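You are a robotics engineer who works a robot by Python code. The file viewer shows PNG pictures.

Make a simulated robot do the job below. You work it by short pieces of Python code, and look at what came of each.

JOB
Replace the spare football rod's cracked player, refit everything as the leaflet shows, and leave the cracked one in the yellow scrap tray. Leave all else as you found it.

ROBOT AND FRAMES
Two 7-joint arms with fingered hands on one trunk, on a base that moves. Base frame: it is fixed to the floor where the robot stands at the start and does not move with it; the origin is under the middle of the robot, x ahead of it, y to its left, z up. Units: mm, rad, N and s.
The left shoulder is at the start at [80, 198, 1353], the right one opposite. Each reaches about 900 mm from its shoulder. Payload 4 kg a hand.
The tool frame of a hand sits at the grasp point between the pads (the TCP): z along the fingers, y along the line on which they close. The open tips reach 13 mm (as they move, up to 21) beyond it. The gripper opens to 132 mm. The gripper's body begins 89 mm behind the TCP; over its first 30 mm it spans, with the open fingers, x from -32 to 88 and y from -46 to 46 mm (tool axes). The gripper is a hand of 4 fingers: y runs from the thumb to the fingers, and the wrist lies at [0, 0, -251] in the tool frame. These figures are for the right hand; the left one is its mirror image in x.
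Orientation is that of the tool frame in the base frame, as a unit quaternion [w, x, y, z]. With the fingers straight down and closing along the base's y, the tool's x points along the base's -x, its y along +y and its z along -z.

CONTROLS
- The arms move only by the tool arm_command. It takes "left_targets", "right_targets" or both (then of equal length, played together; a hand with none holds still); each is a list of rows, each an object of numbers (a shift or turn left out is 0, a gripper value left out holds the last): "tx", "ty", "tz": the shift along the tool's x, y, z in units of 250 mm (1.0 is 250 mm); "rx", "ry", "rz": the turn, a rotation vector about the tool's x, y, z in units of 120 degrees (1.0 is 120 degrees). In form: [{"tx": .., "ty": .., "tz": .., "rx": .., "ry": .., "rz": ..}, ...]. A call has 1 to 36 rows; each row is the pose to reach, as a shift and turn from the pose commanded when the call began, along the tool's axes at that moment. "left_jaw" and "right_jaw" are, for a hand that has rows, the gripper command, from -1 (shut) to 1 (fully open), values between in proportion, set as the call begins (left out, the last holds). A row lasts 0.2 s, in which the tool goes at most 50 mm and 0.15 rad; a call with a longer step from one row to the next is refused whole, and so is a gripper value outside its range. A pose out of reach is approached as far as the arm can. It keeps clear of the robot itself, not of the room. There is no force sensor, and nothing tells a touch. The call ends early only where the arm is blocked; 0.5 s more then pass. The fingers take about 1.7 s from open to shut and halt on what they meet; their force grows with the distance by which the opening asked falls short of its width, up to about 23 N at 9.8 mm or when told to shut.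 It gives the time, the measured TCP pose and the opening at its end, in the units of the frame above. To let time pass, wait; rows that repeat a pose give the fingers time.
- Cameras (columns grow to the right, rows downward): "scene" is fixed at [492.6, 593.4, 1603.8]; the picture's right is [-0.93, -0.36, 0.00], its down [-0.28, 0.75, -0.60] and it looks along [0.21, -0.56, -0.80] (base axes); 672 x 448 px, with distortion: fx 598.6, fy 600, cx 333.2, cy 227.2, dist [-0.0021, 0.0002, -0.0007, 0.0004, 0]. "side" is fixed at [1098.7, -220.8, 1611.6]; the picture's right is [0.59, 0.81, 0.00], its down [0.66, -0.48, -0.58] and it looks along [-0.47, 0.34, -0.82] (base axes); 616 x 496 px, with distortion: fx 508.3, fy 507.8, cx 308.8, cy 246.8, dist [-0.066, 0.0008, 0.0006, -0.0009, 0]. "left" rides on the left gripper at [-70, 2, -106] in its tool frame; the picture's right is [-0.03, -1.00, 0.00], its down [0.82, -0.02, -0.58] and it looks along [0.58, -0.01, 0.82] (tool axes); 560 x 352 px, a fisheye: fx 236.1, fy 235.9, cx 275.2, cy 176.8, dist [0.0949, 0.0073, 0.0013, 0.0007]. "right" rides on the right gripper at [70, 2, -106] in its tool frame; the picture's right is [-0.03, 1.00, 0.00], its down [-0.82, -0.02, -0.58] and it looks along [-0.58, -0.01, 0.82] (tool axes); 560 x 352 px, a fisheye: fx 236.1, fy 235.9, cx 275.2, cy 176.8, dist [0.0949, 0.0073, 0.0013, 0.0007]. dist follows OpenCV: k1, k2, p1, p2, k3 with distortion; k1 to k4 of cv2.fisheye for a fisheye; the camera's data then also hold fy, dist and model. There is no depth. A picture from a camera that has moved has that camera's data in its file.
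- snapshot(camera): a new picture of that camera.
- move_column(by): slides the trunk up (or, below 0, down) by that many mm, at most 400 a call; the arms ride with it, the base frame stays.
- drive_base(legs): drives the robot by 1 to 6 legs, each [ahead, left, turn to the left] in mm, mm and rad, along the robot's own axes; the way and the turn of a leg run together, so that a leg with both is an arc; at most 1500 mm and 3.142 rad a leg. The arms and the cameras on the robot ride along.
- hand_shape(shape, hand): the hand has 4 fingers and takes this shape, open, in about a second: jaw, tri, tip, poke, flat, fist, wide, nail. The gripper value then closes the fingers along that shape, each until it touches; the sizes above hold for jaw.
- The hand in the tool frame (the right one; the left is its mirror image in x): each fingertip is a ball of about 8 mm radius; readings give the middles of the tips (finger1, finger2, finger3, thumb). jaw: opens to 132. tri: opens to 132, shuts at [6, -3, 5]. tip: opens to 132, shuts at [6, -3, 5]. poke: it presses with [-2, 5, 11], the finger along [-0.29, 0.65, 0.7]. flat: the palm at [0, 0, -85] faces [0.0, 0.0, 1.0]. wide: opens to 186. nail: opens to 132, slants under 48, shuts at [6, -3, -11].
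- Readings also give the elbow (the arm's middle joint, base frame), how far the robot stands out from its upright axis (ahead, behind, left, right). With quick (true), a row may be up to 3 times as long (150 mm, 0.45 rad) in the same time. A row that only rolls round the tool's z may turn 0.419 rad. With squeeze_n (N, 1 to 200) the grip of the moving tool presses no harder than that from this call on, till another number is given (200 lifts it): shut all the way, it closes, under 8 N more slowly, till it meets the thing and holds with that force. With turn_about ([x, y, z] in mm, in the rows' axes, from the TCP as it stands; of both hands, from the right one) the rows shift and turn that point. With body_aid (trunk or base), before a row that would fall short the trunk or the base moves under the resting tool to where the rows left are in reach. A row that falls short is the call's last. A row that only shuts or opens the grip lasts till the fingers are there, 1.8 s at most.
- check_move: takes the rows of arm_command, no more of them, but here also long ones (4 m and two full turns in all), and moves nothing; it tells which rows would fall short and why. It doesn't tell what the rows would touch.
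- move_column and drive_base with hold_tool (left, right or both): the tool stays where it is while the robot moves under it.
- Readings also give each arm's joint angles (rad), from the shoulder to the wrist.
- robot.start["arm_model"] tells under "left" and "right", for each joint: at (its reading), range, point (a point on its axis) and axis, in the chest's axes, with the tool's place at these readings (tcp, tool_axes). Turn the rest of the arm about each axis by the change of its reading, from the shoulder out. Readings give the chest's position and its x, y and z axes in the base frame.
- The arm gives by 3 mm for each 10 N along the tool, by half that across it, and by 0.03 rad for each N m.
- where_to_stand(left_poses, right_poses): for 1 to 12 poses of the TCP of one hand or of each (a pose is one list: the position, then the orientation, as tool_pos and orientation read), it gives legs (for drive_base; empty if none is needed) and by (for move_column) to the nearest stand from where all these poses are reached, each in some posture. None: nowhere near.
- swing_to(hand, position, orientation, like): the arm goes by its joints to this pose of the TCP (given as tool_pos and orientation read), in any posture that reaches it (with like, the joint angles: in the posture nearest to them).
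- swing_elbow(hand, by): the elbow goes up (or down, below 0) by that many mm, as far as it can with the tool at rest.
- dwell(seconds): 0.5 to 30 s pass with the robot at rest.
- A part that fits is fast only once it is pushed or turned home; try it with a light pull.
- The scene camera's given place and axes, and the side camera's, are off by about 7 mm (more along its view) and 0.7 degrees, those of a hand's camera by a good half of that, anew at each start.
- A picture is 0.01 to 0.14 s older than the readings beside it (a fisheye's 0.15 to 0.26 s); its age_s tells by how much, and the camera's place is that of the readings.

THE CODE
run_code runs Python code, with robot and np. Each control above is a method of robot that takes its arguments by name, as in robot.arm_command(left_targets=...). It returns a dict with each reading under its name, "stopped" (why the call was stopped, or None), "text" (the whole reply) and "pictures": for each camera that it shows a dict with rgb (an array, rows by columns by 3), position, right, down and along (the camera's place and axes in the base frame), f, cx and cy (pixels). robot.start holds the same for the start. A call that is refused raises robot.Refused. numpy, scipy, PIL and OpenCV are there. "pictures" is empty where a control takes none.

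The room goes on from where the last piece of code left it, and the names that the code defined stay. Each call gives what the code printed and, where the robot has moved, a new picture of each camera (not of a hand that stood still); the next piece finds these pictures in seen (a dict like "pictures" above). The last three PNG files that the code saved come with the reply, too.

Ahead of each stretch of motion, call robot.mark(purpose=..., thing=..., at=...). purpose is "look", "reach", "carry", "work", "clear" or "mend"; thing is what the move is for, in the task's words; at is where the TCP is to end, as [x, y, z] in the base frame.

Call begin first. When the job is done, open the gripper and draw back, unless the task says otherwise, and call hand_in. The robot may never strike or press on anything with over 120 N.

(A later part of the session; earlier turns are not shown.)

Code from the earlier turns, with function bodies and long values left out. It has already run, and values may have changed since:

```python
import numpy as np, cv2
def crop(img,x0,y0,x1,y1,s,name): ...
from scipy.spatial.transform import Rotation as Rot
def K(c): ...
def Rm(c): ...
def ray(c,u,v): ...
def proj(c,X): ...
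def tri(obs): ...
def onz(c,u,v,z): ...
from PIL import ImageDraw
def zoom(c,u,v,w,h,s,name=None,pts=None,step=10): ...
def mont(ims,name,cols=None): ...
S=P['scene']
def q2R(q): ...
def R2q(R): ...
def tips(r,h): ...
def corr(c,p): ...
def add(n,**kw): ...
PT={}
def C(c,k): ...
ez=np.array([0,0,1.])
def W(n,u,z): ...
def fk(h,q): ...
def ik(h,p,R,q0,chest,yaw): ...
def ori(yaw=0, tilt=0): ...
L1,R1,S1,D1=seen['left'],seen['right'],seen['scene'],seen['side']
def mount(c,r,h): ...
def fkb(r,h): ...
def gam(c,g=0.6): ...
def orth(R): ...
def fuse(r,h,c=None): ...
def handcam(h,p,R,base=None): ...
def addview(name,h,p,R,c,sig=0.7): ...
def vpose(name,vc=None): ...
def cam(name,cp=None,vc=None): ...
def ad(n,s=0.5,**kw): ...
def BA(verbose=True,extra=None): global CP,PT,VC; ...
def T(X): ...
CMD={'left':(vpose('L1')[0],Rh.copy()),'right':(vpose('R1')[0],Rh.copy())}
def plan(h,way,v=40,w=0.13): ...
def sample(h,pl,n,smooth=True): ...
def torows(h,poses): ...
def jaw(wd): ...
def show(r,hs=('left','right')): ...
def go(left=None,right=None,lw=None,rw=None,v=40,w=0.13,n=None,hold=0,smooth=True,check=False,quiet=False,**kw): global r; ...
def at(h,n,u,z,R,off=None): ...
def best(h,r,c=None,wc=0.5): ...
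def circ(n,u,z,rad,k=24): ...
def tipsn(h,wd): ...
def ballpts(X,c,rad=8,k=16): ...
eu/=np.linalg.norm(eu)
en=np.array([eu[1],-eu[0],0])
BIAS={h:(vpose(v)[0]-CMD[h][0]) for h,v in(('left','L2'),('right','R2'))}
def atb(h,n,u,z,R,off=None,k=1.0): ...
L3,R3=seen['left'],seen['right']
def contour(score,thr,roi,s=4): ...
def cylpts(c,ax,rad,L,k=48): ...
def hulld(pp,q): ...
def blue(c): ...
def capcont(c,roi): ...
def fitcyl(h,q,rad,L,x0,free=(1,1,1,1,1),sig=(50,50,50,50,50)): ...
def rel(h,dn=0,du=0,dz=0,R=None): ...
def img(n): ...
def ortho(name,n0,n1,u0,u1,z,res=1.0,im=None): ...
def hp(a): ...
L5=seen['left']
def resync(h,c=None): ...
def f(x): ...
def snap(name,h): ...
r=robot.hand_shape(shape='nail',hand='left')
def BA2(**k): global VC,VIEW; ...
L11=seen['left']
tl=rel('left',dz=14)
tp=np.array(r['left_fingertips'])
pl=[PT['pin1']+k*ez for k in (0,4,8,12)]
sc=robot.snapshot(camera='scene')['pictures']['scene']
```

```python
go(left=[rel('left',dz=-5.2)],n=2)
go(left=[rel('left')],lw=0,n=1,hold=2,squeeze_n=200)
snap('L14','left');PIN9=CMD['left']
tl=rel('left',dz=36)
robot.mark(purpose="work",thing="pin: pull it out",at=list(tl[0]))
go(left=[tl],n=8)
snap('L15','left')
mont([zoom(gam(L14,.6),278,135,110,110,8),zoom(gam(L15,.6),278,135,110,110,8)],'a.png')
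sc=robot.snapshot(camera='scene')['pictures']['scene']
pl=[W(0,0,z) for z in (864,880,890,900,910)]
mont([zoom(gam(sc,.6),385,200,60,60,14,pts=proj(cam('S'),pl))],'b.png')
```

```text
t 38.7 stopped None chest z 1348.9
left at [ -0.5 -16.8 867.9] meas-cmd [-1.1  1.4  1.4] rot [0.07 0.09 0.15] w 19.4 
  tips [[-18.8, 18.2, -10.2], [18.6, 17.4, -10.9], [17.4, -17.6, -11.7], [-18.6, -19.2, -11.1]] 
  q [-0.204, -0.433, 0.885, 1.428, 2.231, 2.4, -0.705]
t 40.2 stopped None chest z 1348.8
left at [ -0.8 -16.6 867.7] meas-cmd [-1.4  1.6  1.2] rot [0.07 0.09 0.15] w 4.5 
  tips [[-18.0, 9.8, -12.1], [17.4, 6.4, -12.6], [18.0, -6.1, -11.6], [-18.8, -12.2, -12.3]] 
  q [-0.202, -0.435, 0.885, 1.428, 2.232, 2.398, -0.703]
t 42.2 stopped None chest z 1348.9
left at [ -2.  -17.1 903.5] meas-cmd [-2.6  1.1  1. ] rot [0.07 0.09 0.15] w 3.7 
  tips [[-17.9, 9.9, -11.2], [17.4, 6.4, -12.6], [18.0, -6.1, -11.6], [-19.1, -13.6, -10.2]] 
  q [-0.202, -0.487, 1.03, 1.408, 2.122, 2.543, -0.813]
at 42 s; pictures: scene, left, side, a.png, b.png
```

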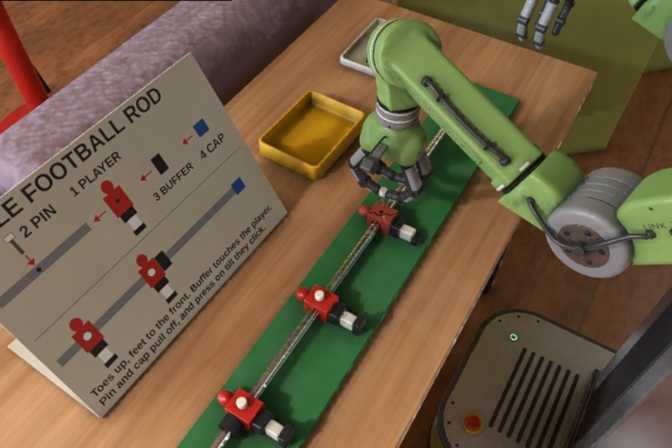

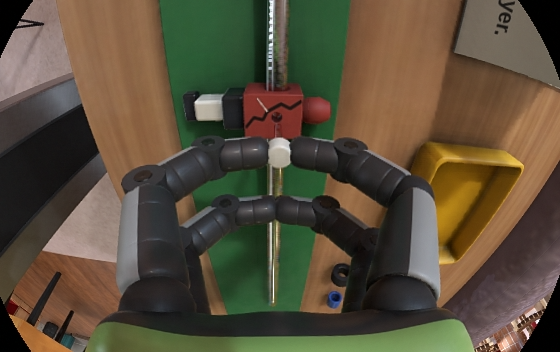

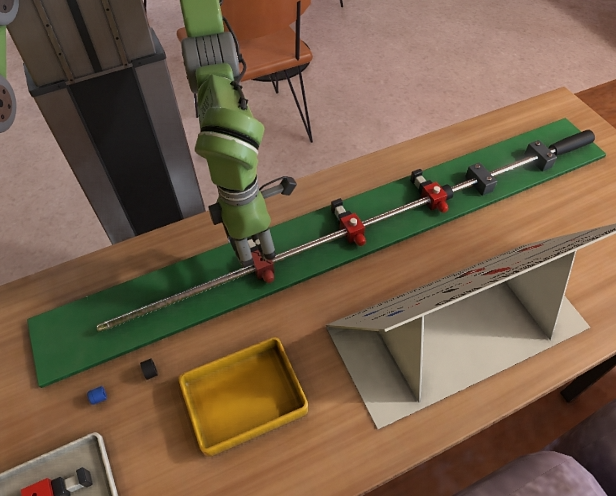

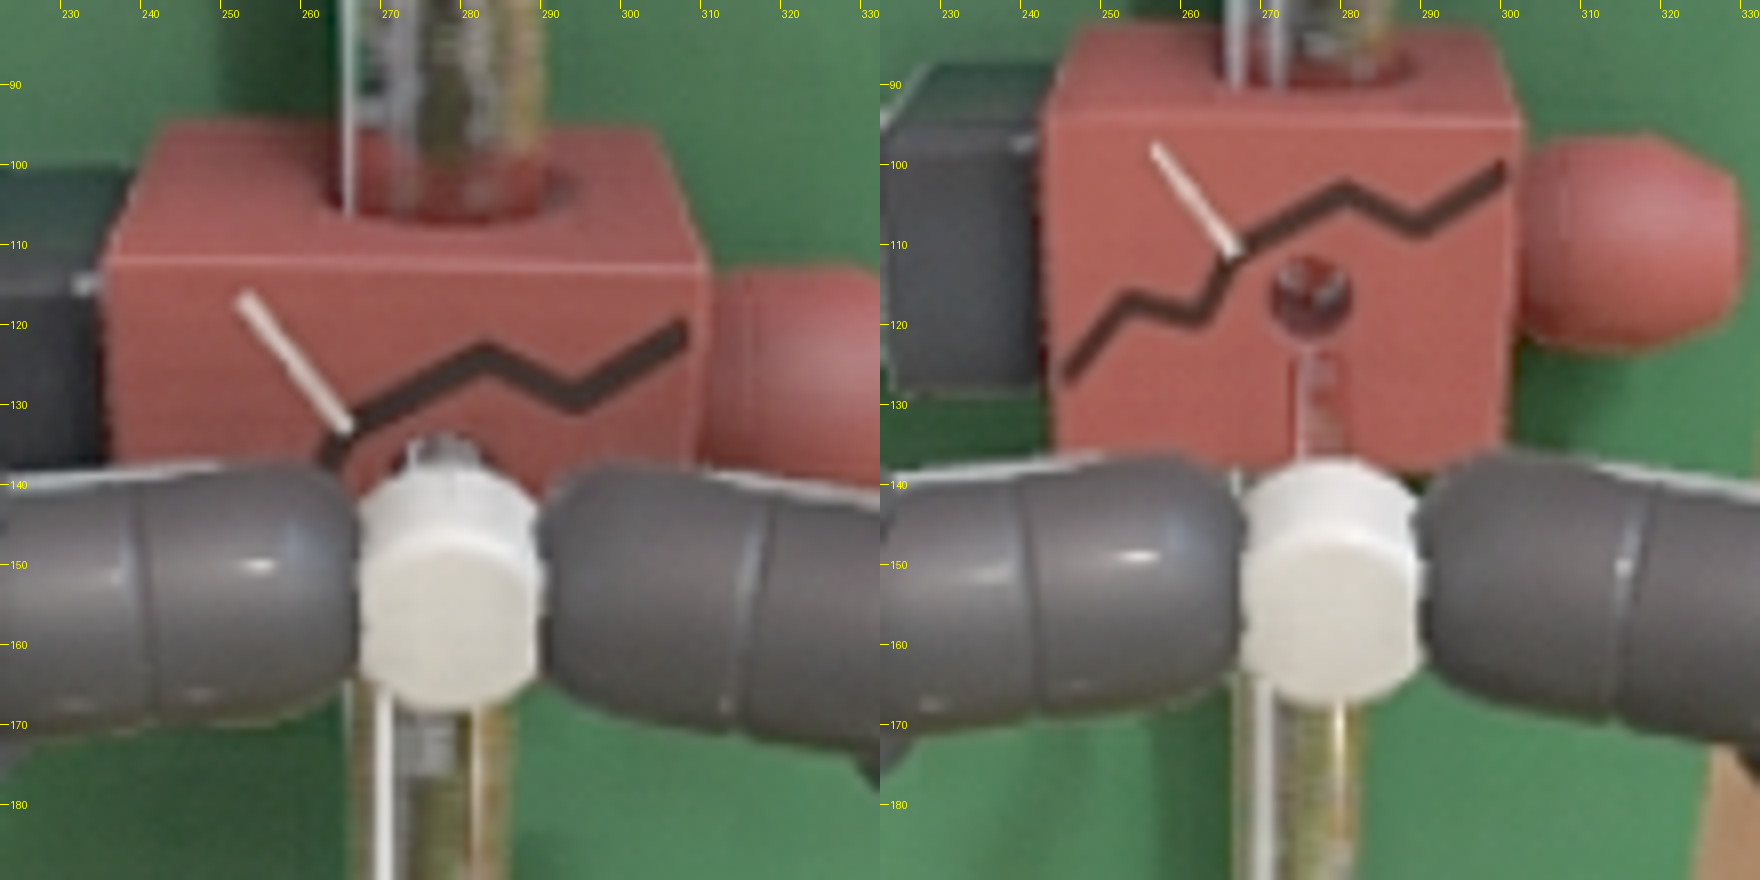

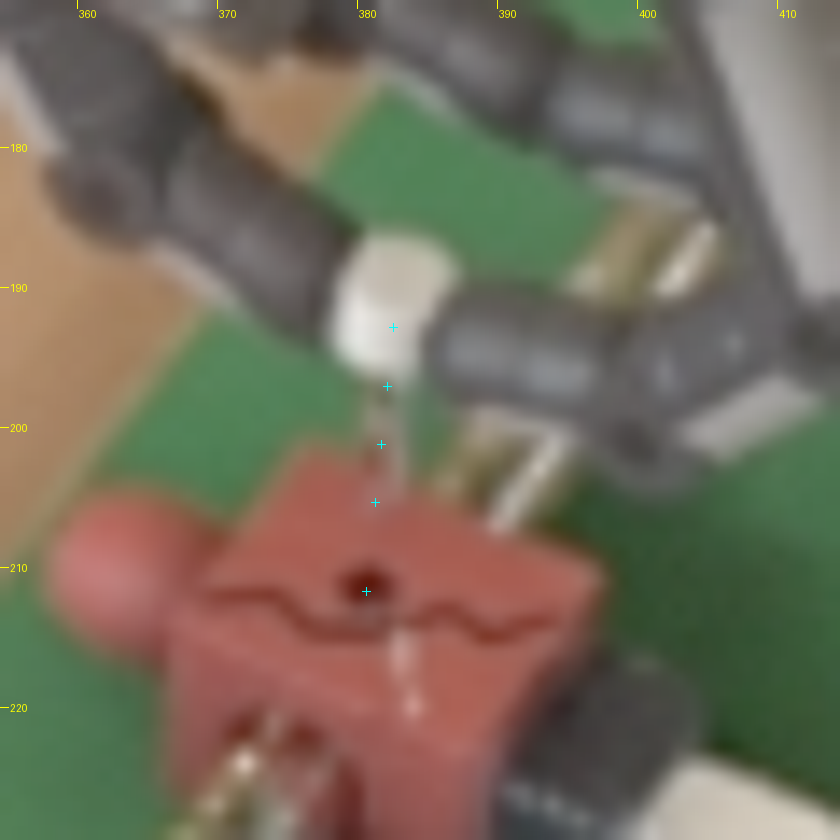

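```python
ad('hole1',.35,L15=(276.2,116.4),S=(380.6,211.3));ad('k1',.35,L15=(256.7,98));ad('k2',.35,L15=(280.5,103.2));ad('k3',.35,L15=(289.6,107.8));ad('p1c',L15=(242.7,94));ad('p1b',L15=(303,95))
def box(n0,n1,w,z0,z1): return np.array([[n,u,z] for n in(n0,n1) for u in(-w/2,w/2) for z in(z0,z1)])
EDG=[(0,1),(2,3),(4,5),(6,7),(0,2),(1,3),(4,6),(5,7),(0,4),(1,5),(2,6),(3,7)]
def draw(im,c,u,v,w,h,s,boxes,tf,col=(0,255,255)):
    d=ImageDraw.Draw(im);x0=int(u-w/2);y0=int(v-h/2)
    for b in boxes:
        for i,j in EDG:
            X=tf(np.linspace(b[i],b[j],5));p=(proj(c,X)-[x0,y0]+.5)*s;d.line([tuple(a) for a in p],fill=col)
    return im
def zb(im,c,u,v,w,h,s,boxes,tf,g=.6): return draw(zoom(gam(im,g),u,v,w,h,s),c,u,v,w,h,s,boxes,tf)
def place(n,u,z,yaw=0,roll=0,pitch=0):
    B=np.array([en,eu,ez]).T@Rot.from_euler('ZYX',[yaw,roll,pitch],degrees=True).as_matrix();return lambda X:W(n,u,z)+np.asarray(X)@B.T
ZR=848.6
PB=[box(-21.6,17,31.2,-15.4,15.4),box(-35,-21.6,24,-12,12),box(-56,-35,15,-9,9),box(-65,-56,19,-8,17)]
PBd=[b*[1,1,-1] for b in PB]
mont([zb(L3,cam('L3'),240,90,240,100,4,PBd,place(0,0,ZR)),zb(L15,cam('L15'),250,110,160,70,6,PBd,place(0,0,ZR)),zb(L1,cam('L1'),85,90,150,120,4,PB,place(0,184.3,ZR)),zb(S,cam('S'),332,305,90,50,10,PB,place(0,184.3,ZR))],'a.png',2)
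```

```text
at 42 s; pictures: a.png
```

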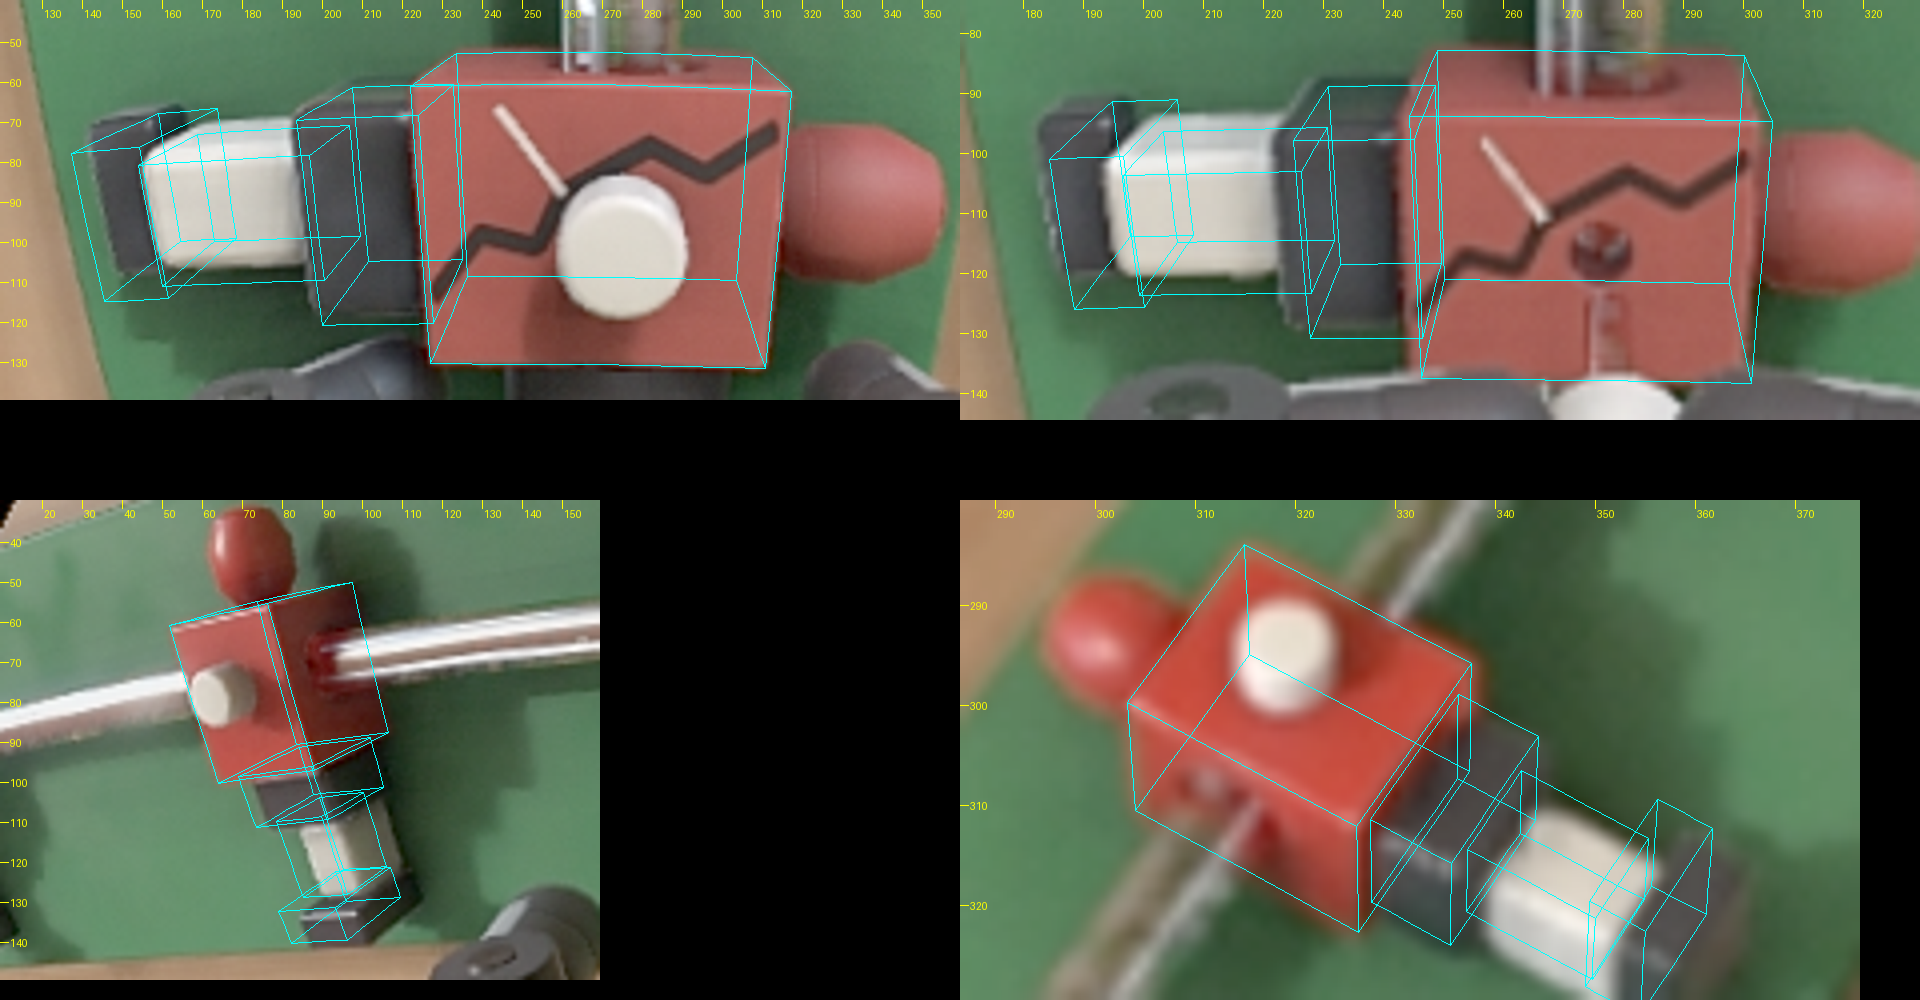

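```python
BA2(verbose=False)
def tr_(**kw):
    X,e=tri([(cam(k),*v) for k,v in kw.items()]);return T(X).tolist(),e
print('hole1',T(PT['hole1']),T(PT['pin1']))
print('leg top end +u',tr_(L1=(262.5,123),L2=(203,79),L3=(156,79),L15=(195,102)))
print('leg top end -u',tr_(L1=(278.5,123),L2=(204,96),L3=(159.5,106),L15=(196,120)))
print('shorts +u',tr_(L1=(256,102),L2=(229,73.5),L3=(193,67),L15=(222,96)))
print('shorts -u',tr_(L1=(285,102),L2=(230,103.5),L15=(224,128.5)))
print('foot +u',tr_(L1=(259,130.7),L2=(191.5,73),L3=(142,71),L15=(182.5,93.5)))
print('foot -u',tr_(L1=(281.3,130.7),L2=(193.5,97.5),L15=(184.5,119)))
print('p2 foot +u outer',tr_(L1=(87,141),S=(356.5,325.5),D=(340.5,197.7)))
print('p2 foot -u outer',tr_(L1=(101,140.5),S=(364.7,315),D=(330.7,201.3)))
print('p2 leg -u end',tr_(L1=(99,128),S=(356,316.5)),'p2 leg +u end',tr_(L1=(89.5,128.5),S=(351.5,323.5)))
print('p2 shorts',tr_(L1=(92.5,110),S=(345,305)),tr_(L1=(77,111.5),S=(336,316.5)))
mont([zoom(gam(L5,.7),482,235,100,110,8,pts=proj(cam('L5'),[PT['newhole']])),zoom(gam(R3,.7),500,240,100,110,8,pts=proj(cam('R3'),[PT['newhole']]))],'a.png')
```

```text
hole1 [ -0.2   1.3 866.5] [  0.    0.2 873.1]
leg top end +u ([-58.3, 7.0, 851.6], [0.4, 0.3, 0.3, 0.2])
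leg top end -u ([-59.8, -7.5, 849.5], [0.4, 0.2, 0.3, 0.3])
shorts +u ([-36.9, 12.0, 856.7], [0.3, 0.9, 0.6, 0.4])
shorts -u ([-38.1, -12.8, 853.9], [0.3, 0.3, 0.2])
foot +u ([-70.1, 10.7, 842.7], [0.4, 0.6, 0.4, 0.7])
foot -u ([-72.6, -11.0, 838.6], [0.6, 0.5, 0.9])
p2 foot +u outer ([-68.4, 194.1, 860.4], [0.9, 0.6, 0.6])
p2 foot -u outer ([-69.1, 173.7, 860.3], [0.4, 0.3, 0.3])
p2 leg -u end ([-58.2, 178.1, 852.4], [0.1, 0.1]) p2 leg +u end ([-58.2, 191.1, 852.3], [0.1, 0.1])
p2 shorts ([-36.6, 173.3, 858.3], [0.2, 0.2]) ([-35.9, 195.2, 857.4], [0.7, 0.7])
at 42 s; pictures: a.png
```

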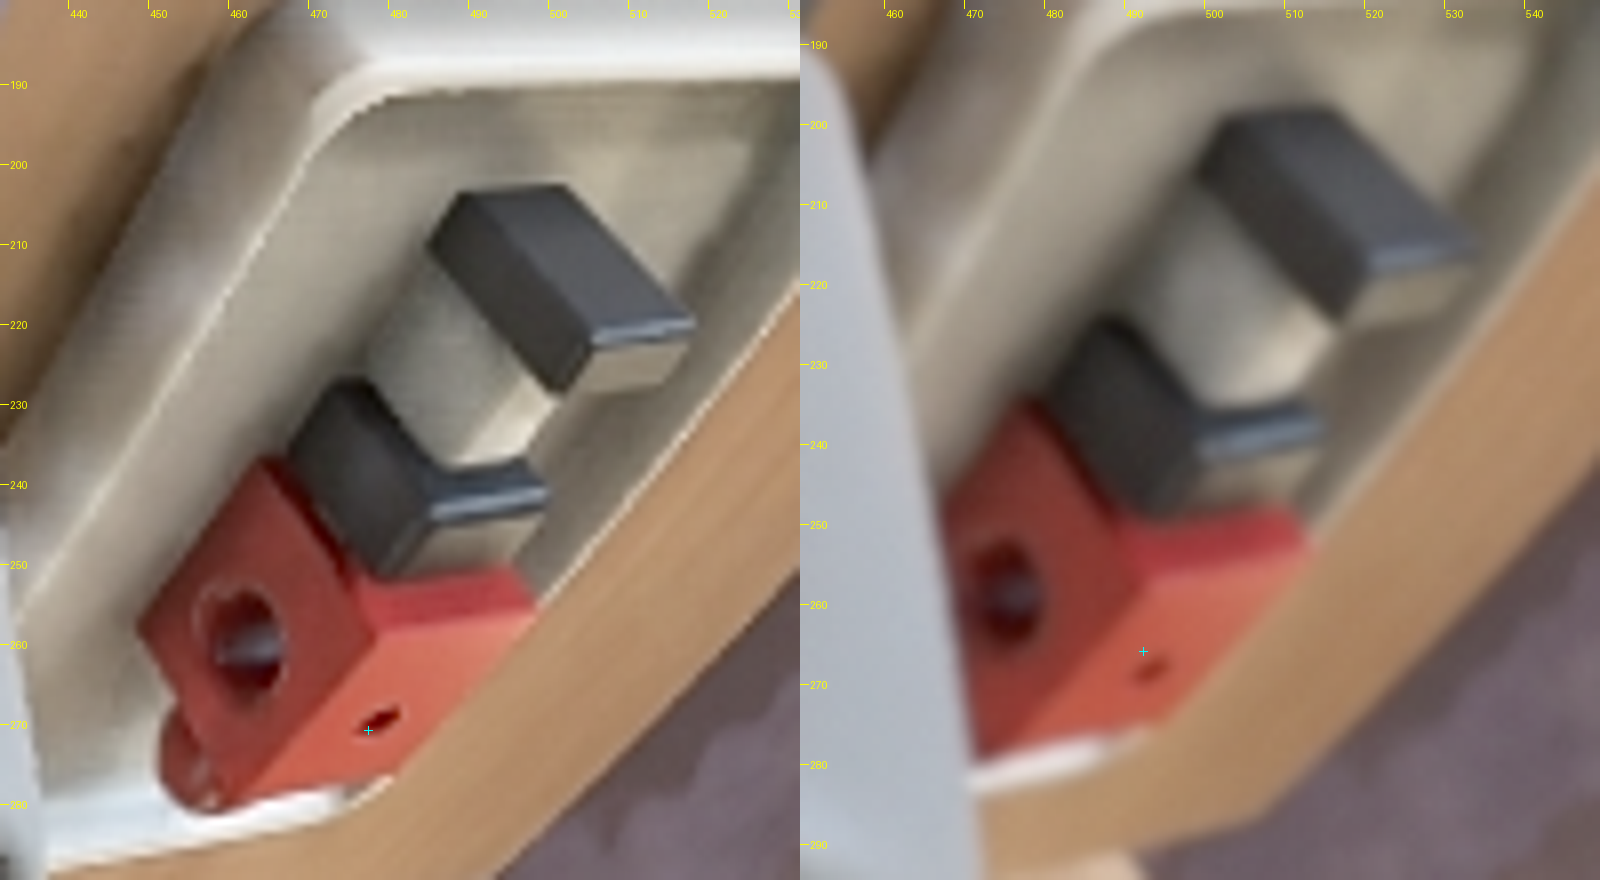

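```python
PB=[box(-21.6,17,31.2,-15.4,15.4),box(-37,-21.6,23,-15.4,9),box(-59,-37,14.5,-15.4,3.6),box(-69,-59,20.5,-15.4,12)]
PINOUT=CMD['left']
RP=ori(0,14);FAR=np.array([-18,0,5.3])
tr=atb('right',-16.5,0,ZR+4.5+32,RP,FAR)
tl=rel('left',dn=15,du=195,dz=28)
wl=[rel('left',dn=3,du=25,dz=18),tl]
wr=[(W(-45,-400,925),ori(-5,6)),atb('right',-18,-120,925,RP,FAR),atb('right',-16.5,-15,905,RP,FAR),tr]
go(left=wl,right=wr,check=True)
ch=np.array(r['chest position'])
q=np.array(r['right_joint angles'])
for p,R in wr+[at('right',-16.5,-335,853,RP,FAR),at('right',205,-135,843,ori(-75,14),FAR),at('right',224,-421,846,ori(-90,14),FAR)]:
    q,e=ik('right',p,R,q,ch,-0.186);print(T(p),q.round(2),round(e,1))
```

```text
every row is in reach
left fingertips at the last pose, as now bent (base frame): [[675.0, 190.0, 943.0], [672.0, 153.0, 944.0], [684.0, 151.0, 944.0], [698.0, 186.0, 943.0]]
right fingertips at the last pose, as now bent (base frame): [[590.0, 38.0, 877.0], [624.0, 31.0, 885.0], [614.0, -24.0, 885.0], [578.0, -19.0, 876.0]]
[ -45. -400.  925.] [ 0.2  -0.83  1.19  1.6   2.27  2.37  0.57] 0.0
[ -36.7 -120.   925.8] [-0.77 -0.49  0.99  1.52  2.11  2.32  1.42] 0.0
[-35.2 -15.  905.8] [-0.95 -0.15  0.82  1.27  2.14  2.24  1.66] 0.0
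[-35.2   0.  885.9] [-0.97 -0.09  0.75  1.23  2.19  2.16  1.74] 0.0
[ -35.2 -335.   853.8] [-0.04 -0.72  0.74  1.8   2.51  1.93  0.99] 0.0
[ 200.1 -116.9  843.8] [-0.51  1.03 -0.12  0.43  2.39  1.7   2.92] 0.0
[ 224.  -402.3  846.8] [-0.01  0.67  0.13  0.77  2.28  1.91  2.53] 0.0
at 42 s; pictures: scene, side
```

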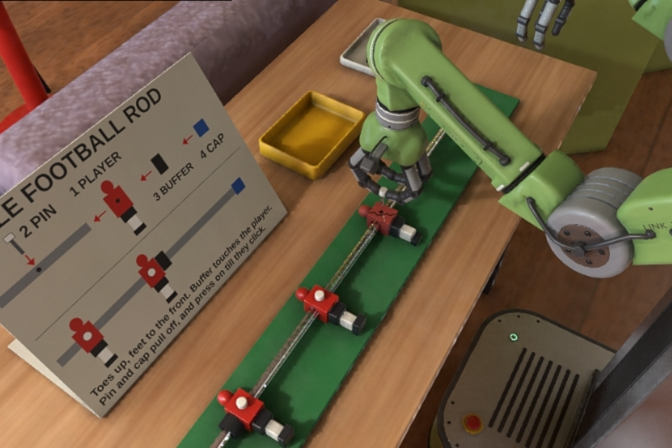

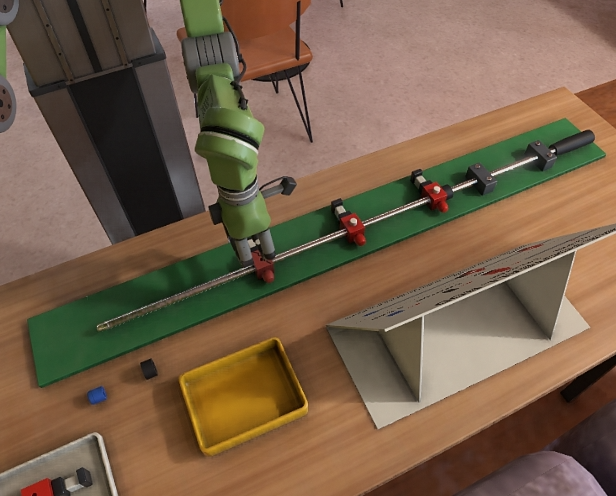

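```python
wl=[rel('left',dn=3,du=25,dz=18),rel('left',dn=15,du=235,dz=26)]
robot.mark(purpose="reach",thing="cracked player (left hand waits with the pin)",at=list(tr[0]))
r=robot.hand_shape(shape='jaw',hand='right')
go(left=wl,right=wr,rw=52,v=38,squeeze_n=200)
```

```text
STOPPED t: 43.8
left_tool_pos: [628.8, -17.7, 904.4]
left_orientation: [0.0, -0.64, 0.769, 0.001]
left_width: 3.7
left_shape: nail
left_fingertips: [[-17.9, 9.9, -11.2], [17.4, 6.4, -12.6], [18.0, -6.1, -11.6], [-19.1, -13.6, -10.2]]
left_joint angles: [-0.204, -0.49, 1.033, 1.408, 2.119, 2.546, -0.815]
left_elbow: [354.0, 95.0, 1076.4]
right_tool_pos: [473.9, -479.7, 926.4]
right_orientation: [0.003, 0.181, 0.984, -0.002]
right_width: 109.6
right_shape: jaw
right_fingertips: [[17.4, 59.3, 4.6], [-18.5, 58.5, 5.7], [-17.6, -58.9, 4.1], [18.8, -59.5, 5.1]]
right_joint angles: [0.536, -0.768, 1.335, 1.36, 2.175, 2.477, 0.248]
right_elbow: [248.0, -281.8, 1105.3]
left joints allow a turn about the tool's z of: [2.443, -4.014]
right joints allow a turn about the tool's z of: [2.967, 0.0]
trunk travel left (down, up): [-759.0, 81.0]
robot x, y, heading: [202.1, -71.4, -0.186]
stands out: [476.0, 275.0, 277.0, 431.0]
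chest position: [204.4, -70.2, 1348.8]
chest axes: [[0.9828, -0.1847, -0.0011], [0.1847, 0.9828, 0.0004], [0.001, -0.0006, 1.0]]
stopped in row 1 (right hand): the arm was blocked; the commanded pose is now the measured one
t 43.8 stopped stopped in row 1 (right hand): the arm was blocked; the commanded pose is now the measured one chest z 1348.8
left at [ -2.3 -17.1 904.4] meas-cmd [ -17.9 -233.9  -24.1] rot [0.07 0.09 0.15] w 3.7 
  tips [[-17.9, 9.9, -11.2], [17.4, 6.4, -12.6], [18.0, -6.1, -11.6], [-19.1, -13.6, -10.2]] 
  q [-0.204, -0.49, 1.033, 1.408, 2.119, 2.546, -0.815]
right at [ -69.5 -499.7  926.4] meas-cmd [ -34.3 -499.7   40.5] rot [  1.05  13.6  -10.2 ] w 109.6 
  tips [[17.4, 59.3, 4.6], [-18.5, 58.5, 5.7], [-17.6, -58.9, 4.1], [18.8, -59.5, 5.1]] 
  q [0.536, -0.768, 1.335, 1.36, 2.175, 2.477, 0.248]
at 44 s; pictures: scene, right, side
```

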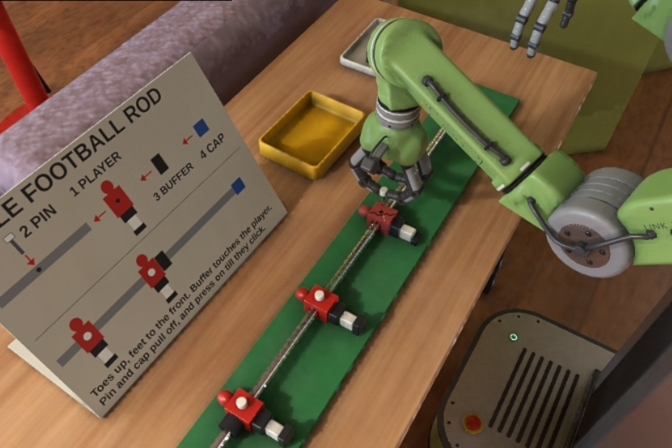

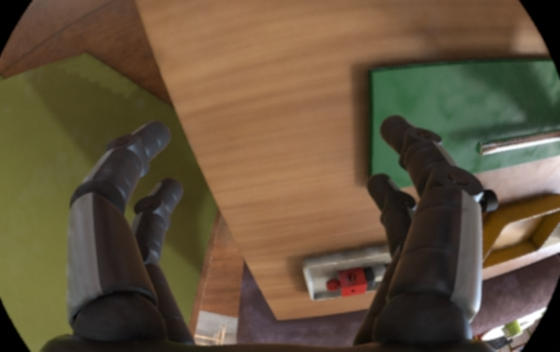

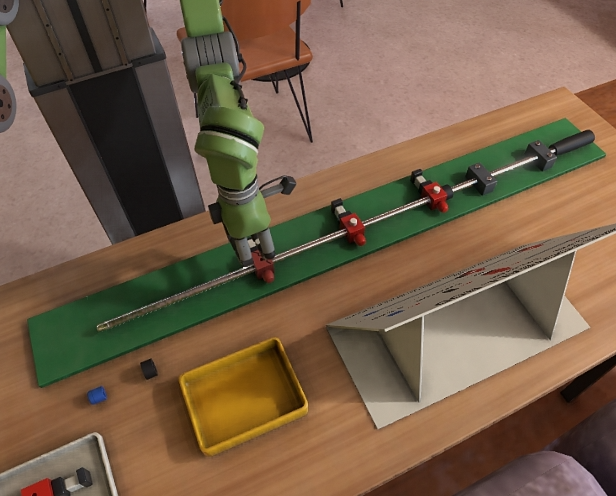

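```python
R9=seen['right'];addview('R9','right',*fuse(r,'right',R9),R9)
resync('right',R9);CMD['left']=(PINOUT[0]+BIAS['left'],PINOUT[1])
snap('L16','left');print(T(fuse(r,'left',L16)[0]),T(CMD['left'][0]),T(vpose('L15')[0]))
for nm,t in [('yaw+',rel('right',R=ori(10))),('yaw-',rel('right',R=ori(-30))),('+u',rel('right',du=60)),('+n',rel('right',dn=60)),('-n',rel('right',dn=-40)),('up',rel('right',dz=40)),('tilt',rel('right',R=ori(-10,14)))]:
    a=torows('right',sample('right',plan('right',[t]),4));print(nm,robot.check_move(right_targets=a)['text'].split('\nright fingertips')[0])
mont([zoom(seen['scene'],590,70,164,140,5),zoom(seen['side'],60,90,120,180,4)],'a.png')
```

```text
[ -2.1 -17.4 903.9] [ -0.1 -18.  904. ] [ -0.3 -17.6 902.8]
yaw+ every row is in reach
yaw- every row is in reach
+u every row is in reach
+n every row is in reach
-n every row is in reach
up every row is in reach
tilt every row is in reach
at 45 s; pictures: scene, right, side, a.png
```

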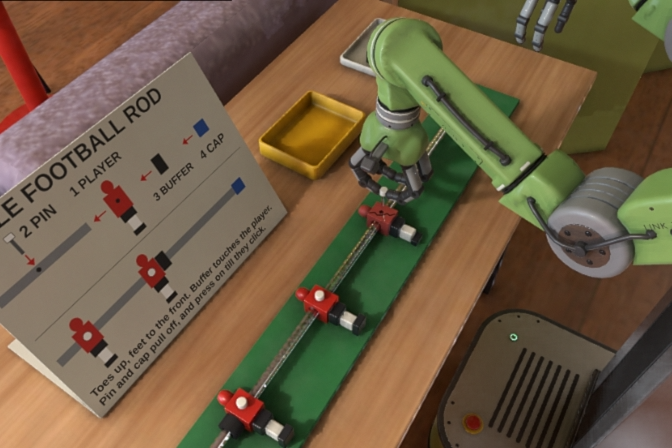

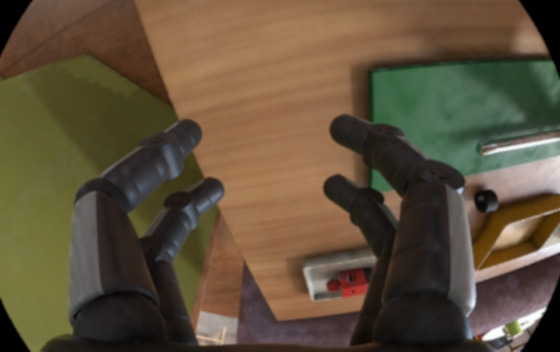

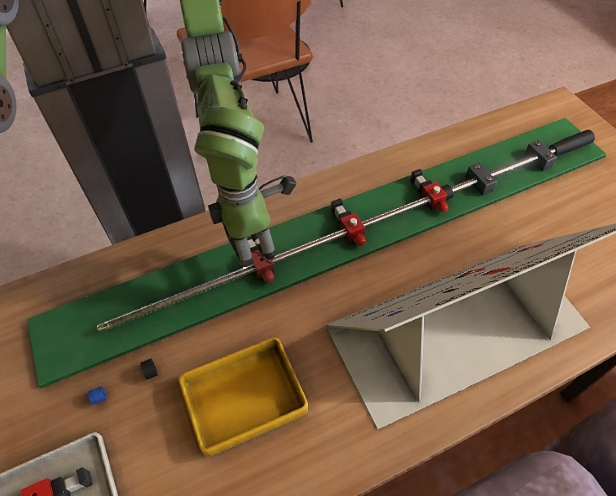

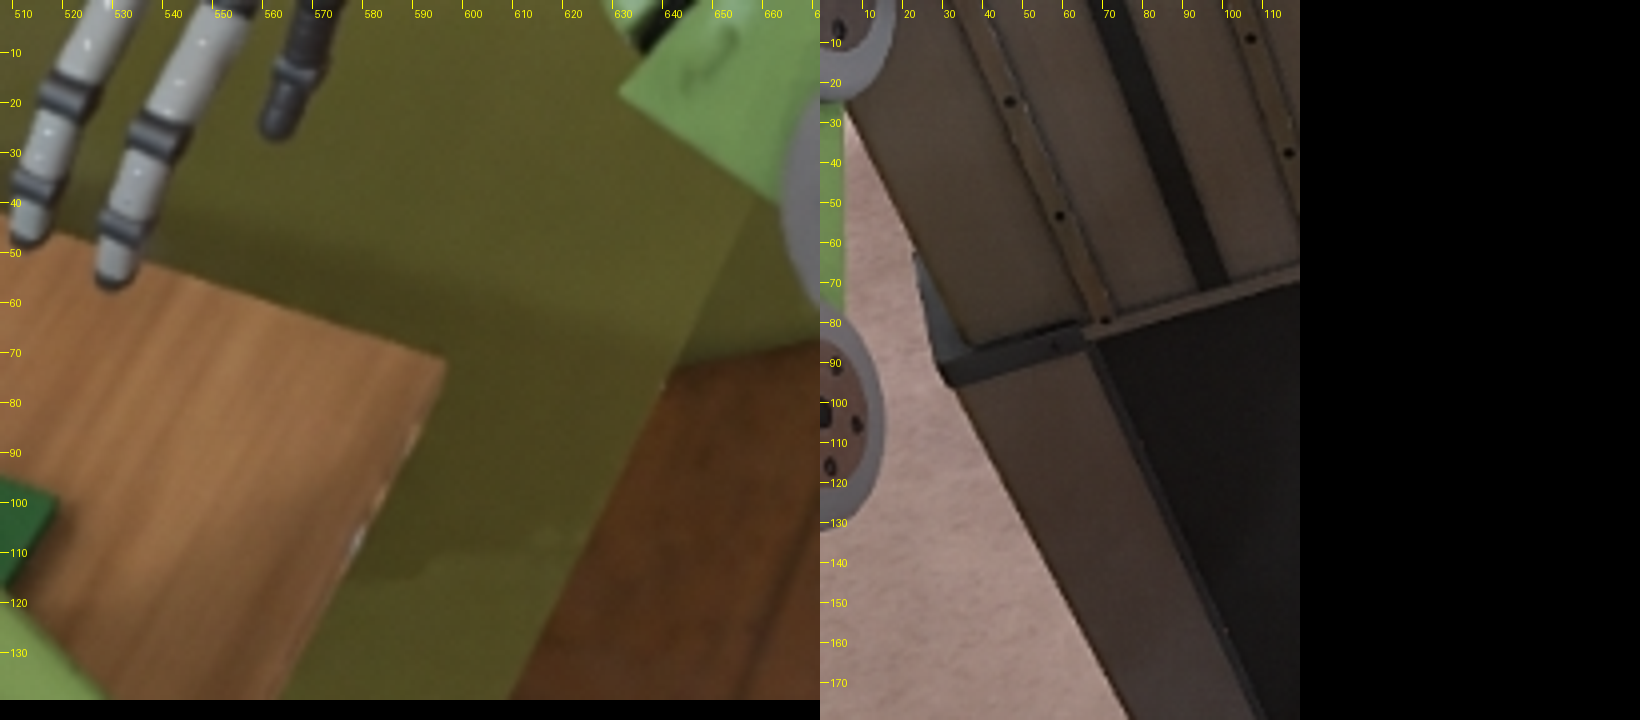

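```python
CMD['left']=(W(-0.8,-17.5,903.5),PINOUT[1]);BIAS['left']=np.zeros(3)
wl=[rel('left',dn=3,du=25,dz=18),rel('left',dn=15,du=235,dz=26)]
wr=[(W(-20,-480,922),ori(-16,0)),(W(0,-380,920),ori(-14,2)),atb('right',-10,-140,920,ori(-2,12),FAR),atb('right',-16.5,-20,905,RP,FAR),tr]
q=np.array(r['right_joint angles'])
for p,R in sample('right',plan('right',wr,38),18)[:8]:
    q,e=ik('right',p,R,q,ch,-0.186);print(T(p),q.round(2),fk('right',q)[2][2].round())
robot.mark(purpose="reach",thing="cracked player (left hand waits with the pin)",at=list(tr[0]))
go(left=wl,right=wr,rw=52,v=38)
```

```text
[ -51.  -495.9  924.7] [ 0.49 -0.7   1.31  1.31  2.16  2.49  0.31] [ -16. -146. -129.]
[ -22.9 -482.3  922.2] [ 0.42 -0.59  1.26  1.26  2.16  2.5   0.44] [  -7. -159. -139.]
[  -9.  -461.7  921.2] [ 0.35 -0.57  1.23  1.27  2.16  2.49  0.51] [  -6. -167. -142.]
[  -1.7 -427.7  920.4] [ 0.25 -0.57  1.21  1.31  2.17  2.49  0.61] [  -9. -175. -141.]
[   0.3 -391.   920. ] [ 0.14 -0.59  1.18  1.36  2.16  2.49  0.71] [ -14. -185. -139.]
[  -1.4 -359.3  920. ] [ 0.04 -0.61  1.16  1.42  2.17  2.47  0.79] [ -17. -194. -137.]
[  -4.5 -327.8  920.2] [-0.06 -0.62  1.13  1.48  2.18  2.45  0.88] [ -19. -204. -136.]
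[  -8.3 -295.9  920.4] [-0.17 -0.63  1.1   1.52  2.18  2.43  0.97] [ -18. -214. -136.]
t 49.2 stopped None chest z 1351.3
left at [ 13.9 219.  929.3] meas-cmd [-0.3  1.5 -0.2] rot [0.   0.   0.15] w 3.4 
  tips [[-17.9, 9.9, -11.2], [17.4, 6.4, -12.6], [18.0, -6.1, -11.6], [-19.1, -13.6, -10.2]] 
  q [0.454, -0.386, 1.197, 1.126, 2.145, 2.513, -1.445]
right at [-33.9  -1.4 886.7] meas-cmd [ 1.3 -1.4  0.8] rot [ 0.2  -0.4  -0.12] w 52.1 
  tips [[17.2, 34.3, 5.2], [-17.6, 34.2, 5.0], [-17.6, -34.1, 5.5], [18.9, -33.9, 4.8]] 
  q [-0.97, -0.073, 0.681, 1.295, 2.171, 2.178, 1.728]
at 49 s; pictures: scene, right, left, side
```

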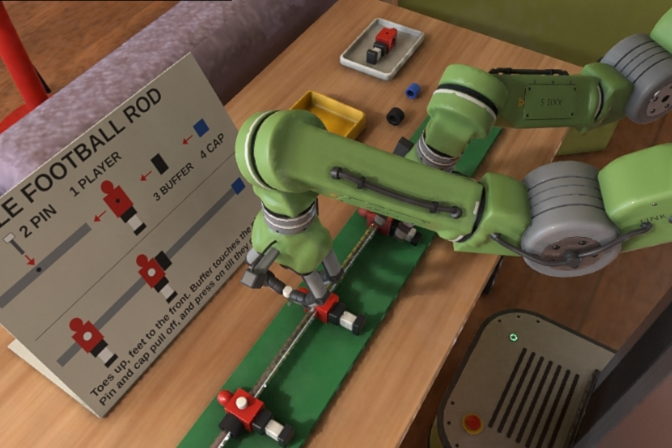

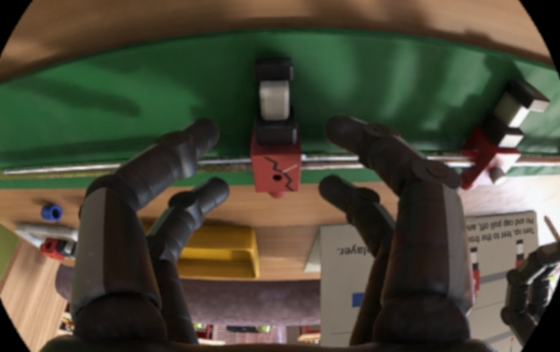

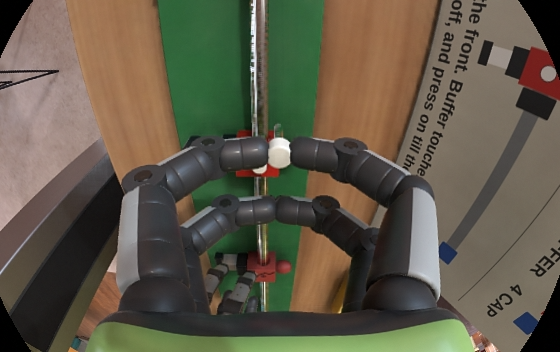

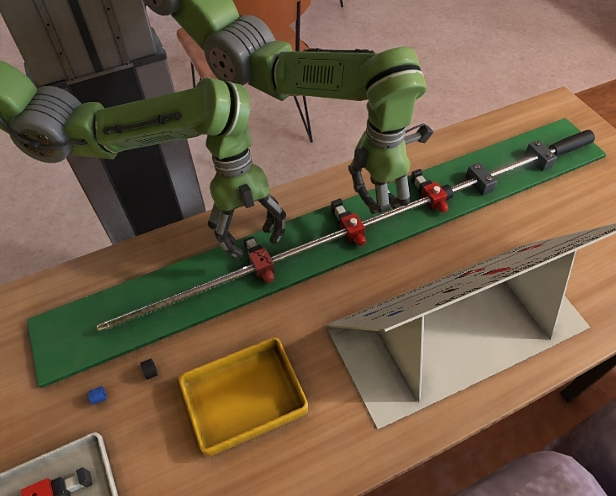

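```python
R10=seen['right'];addview('R10','right',*fuse(r,'right',R10),R10);L17=seen['left'];addview('L17','left',*fuse(r,'left',L17),L17)
PBc=PB[:3]+[box(-69,-59,20.5,-15.4,-5)]
im=zb(R10,cam('R10'),276,130,90,160,7,PBc,place(0,0,ZR))
mont([im,zoom(gam(R10,.6),276,165,80,80,12,pts=proj(cam('R10'),[PT[k] for k in('p1a','p1b','p1c','p1d','k1','k2','k3')]+[W(0,0,864)]))],'a.png')
mont([zoom(gam(L15,.6),278,140,50,70,12),zoom(gam(L17,.6),278,140,50,70,12)],'b.png')
```

```text
at 49 s; pictures: a.png, b.png
```

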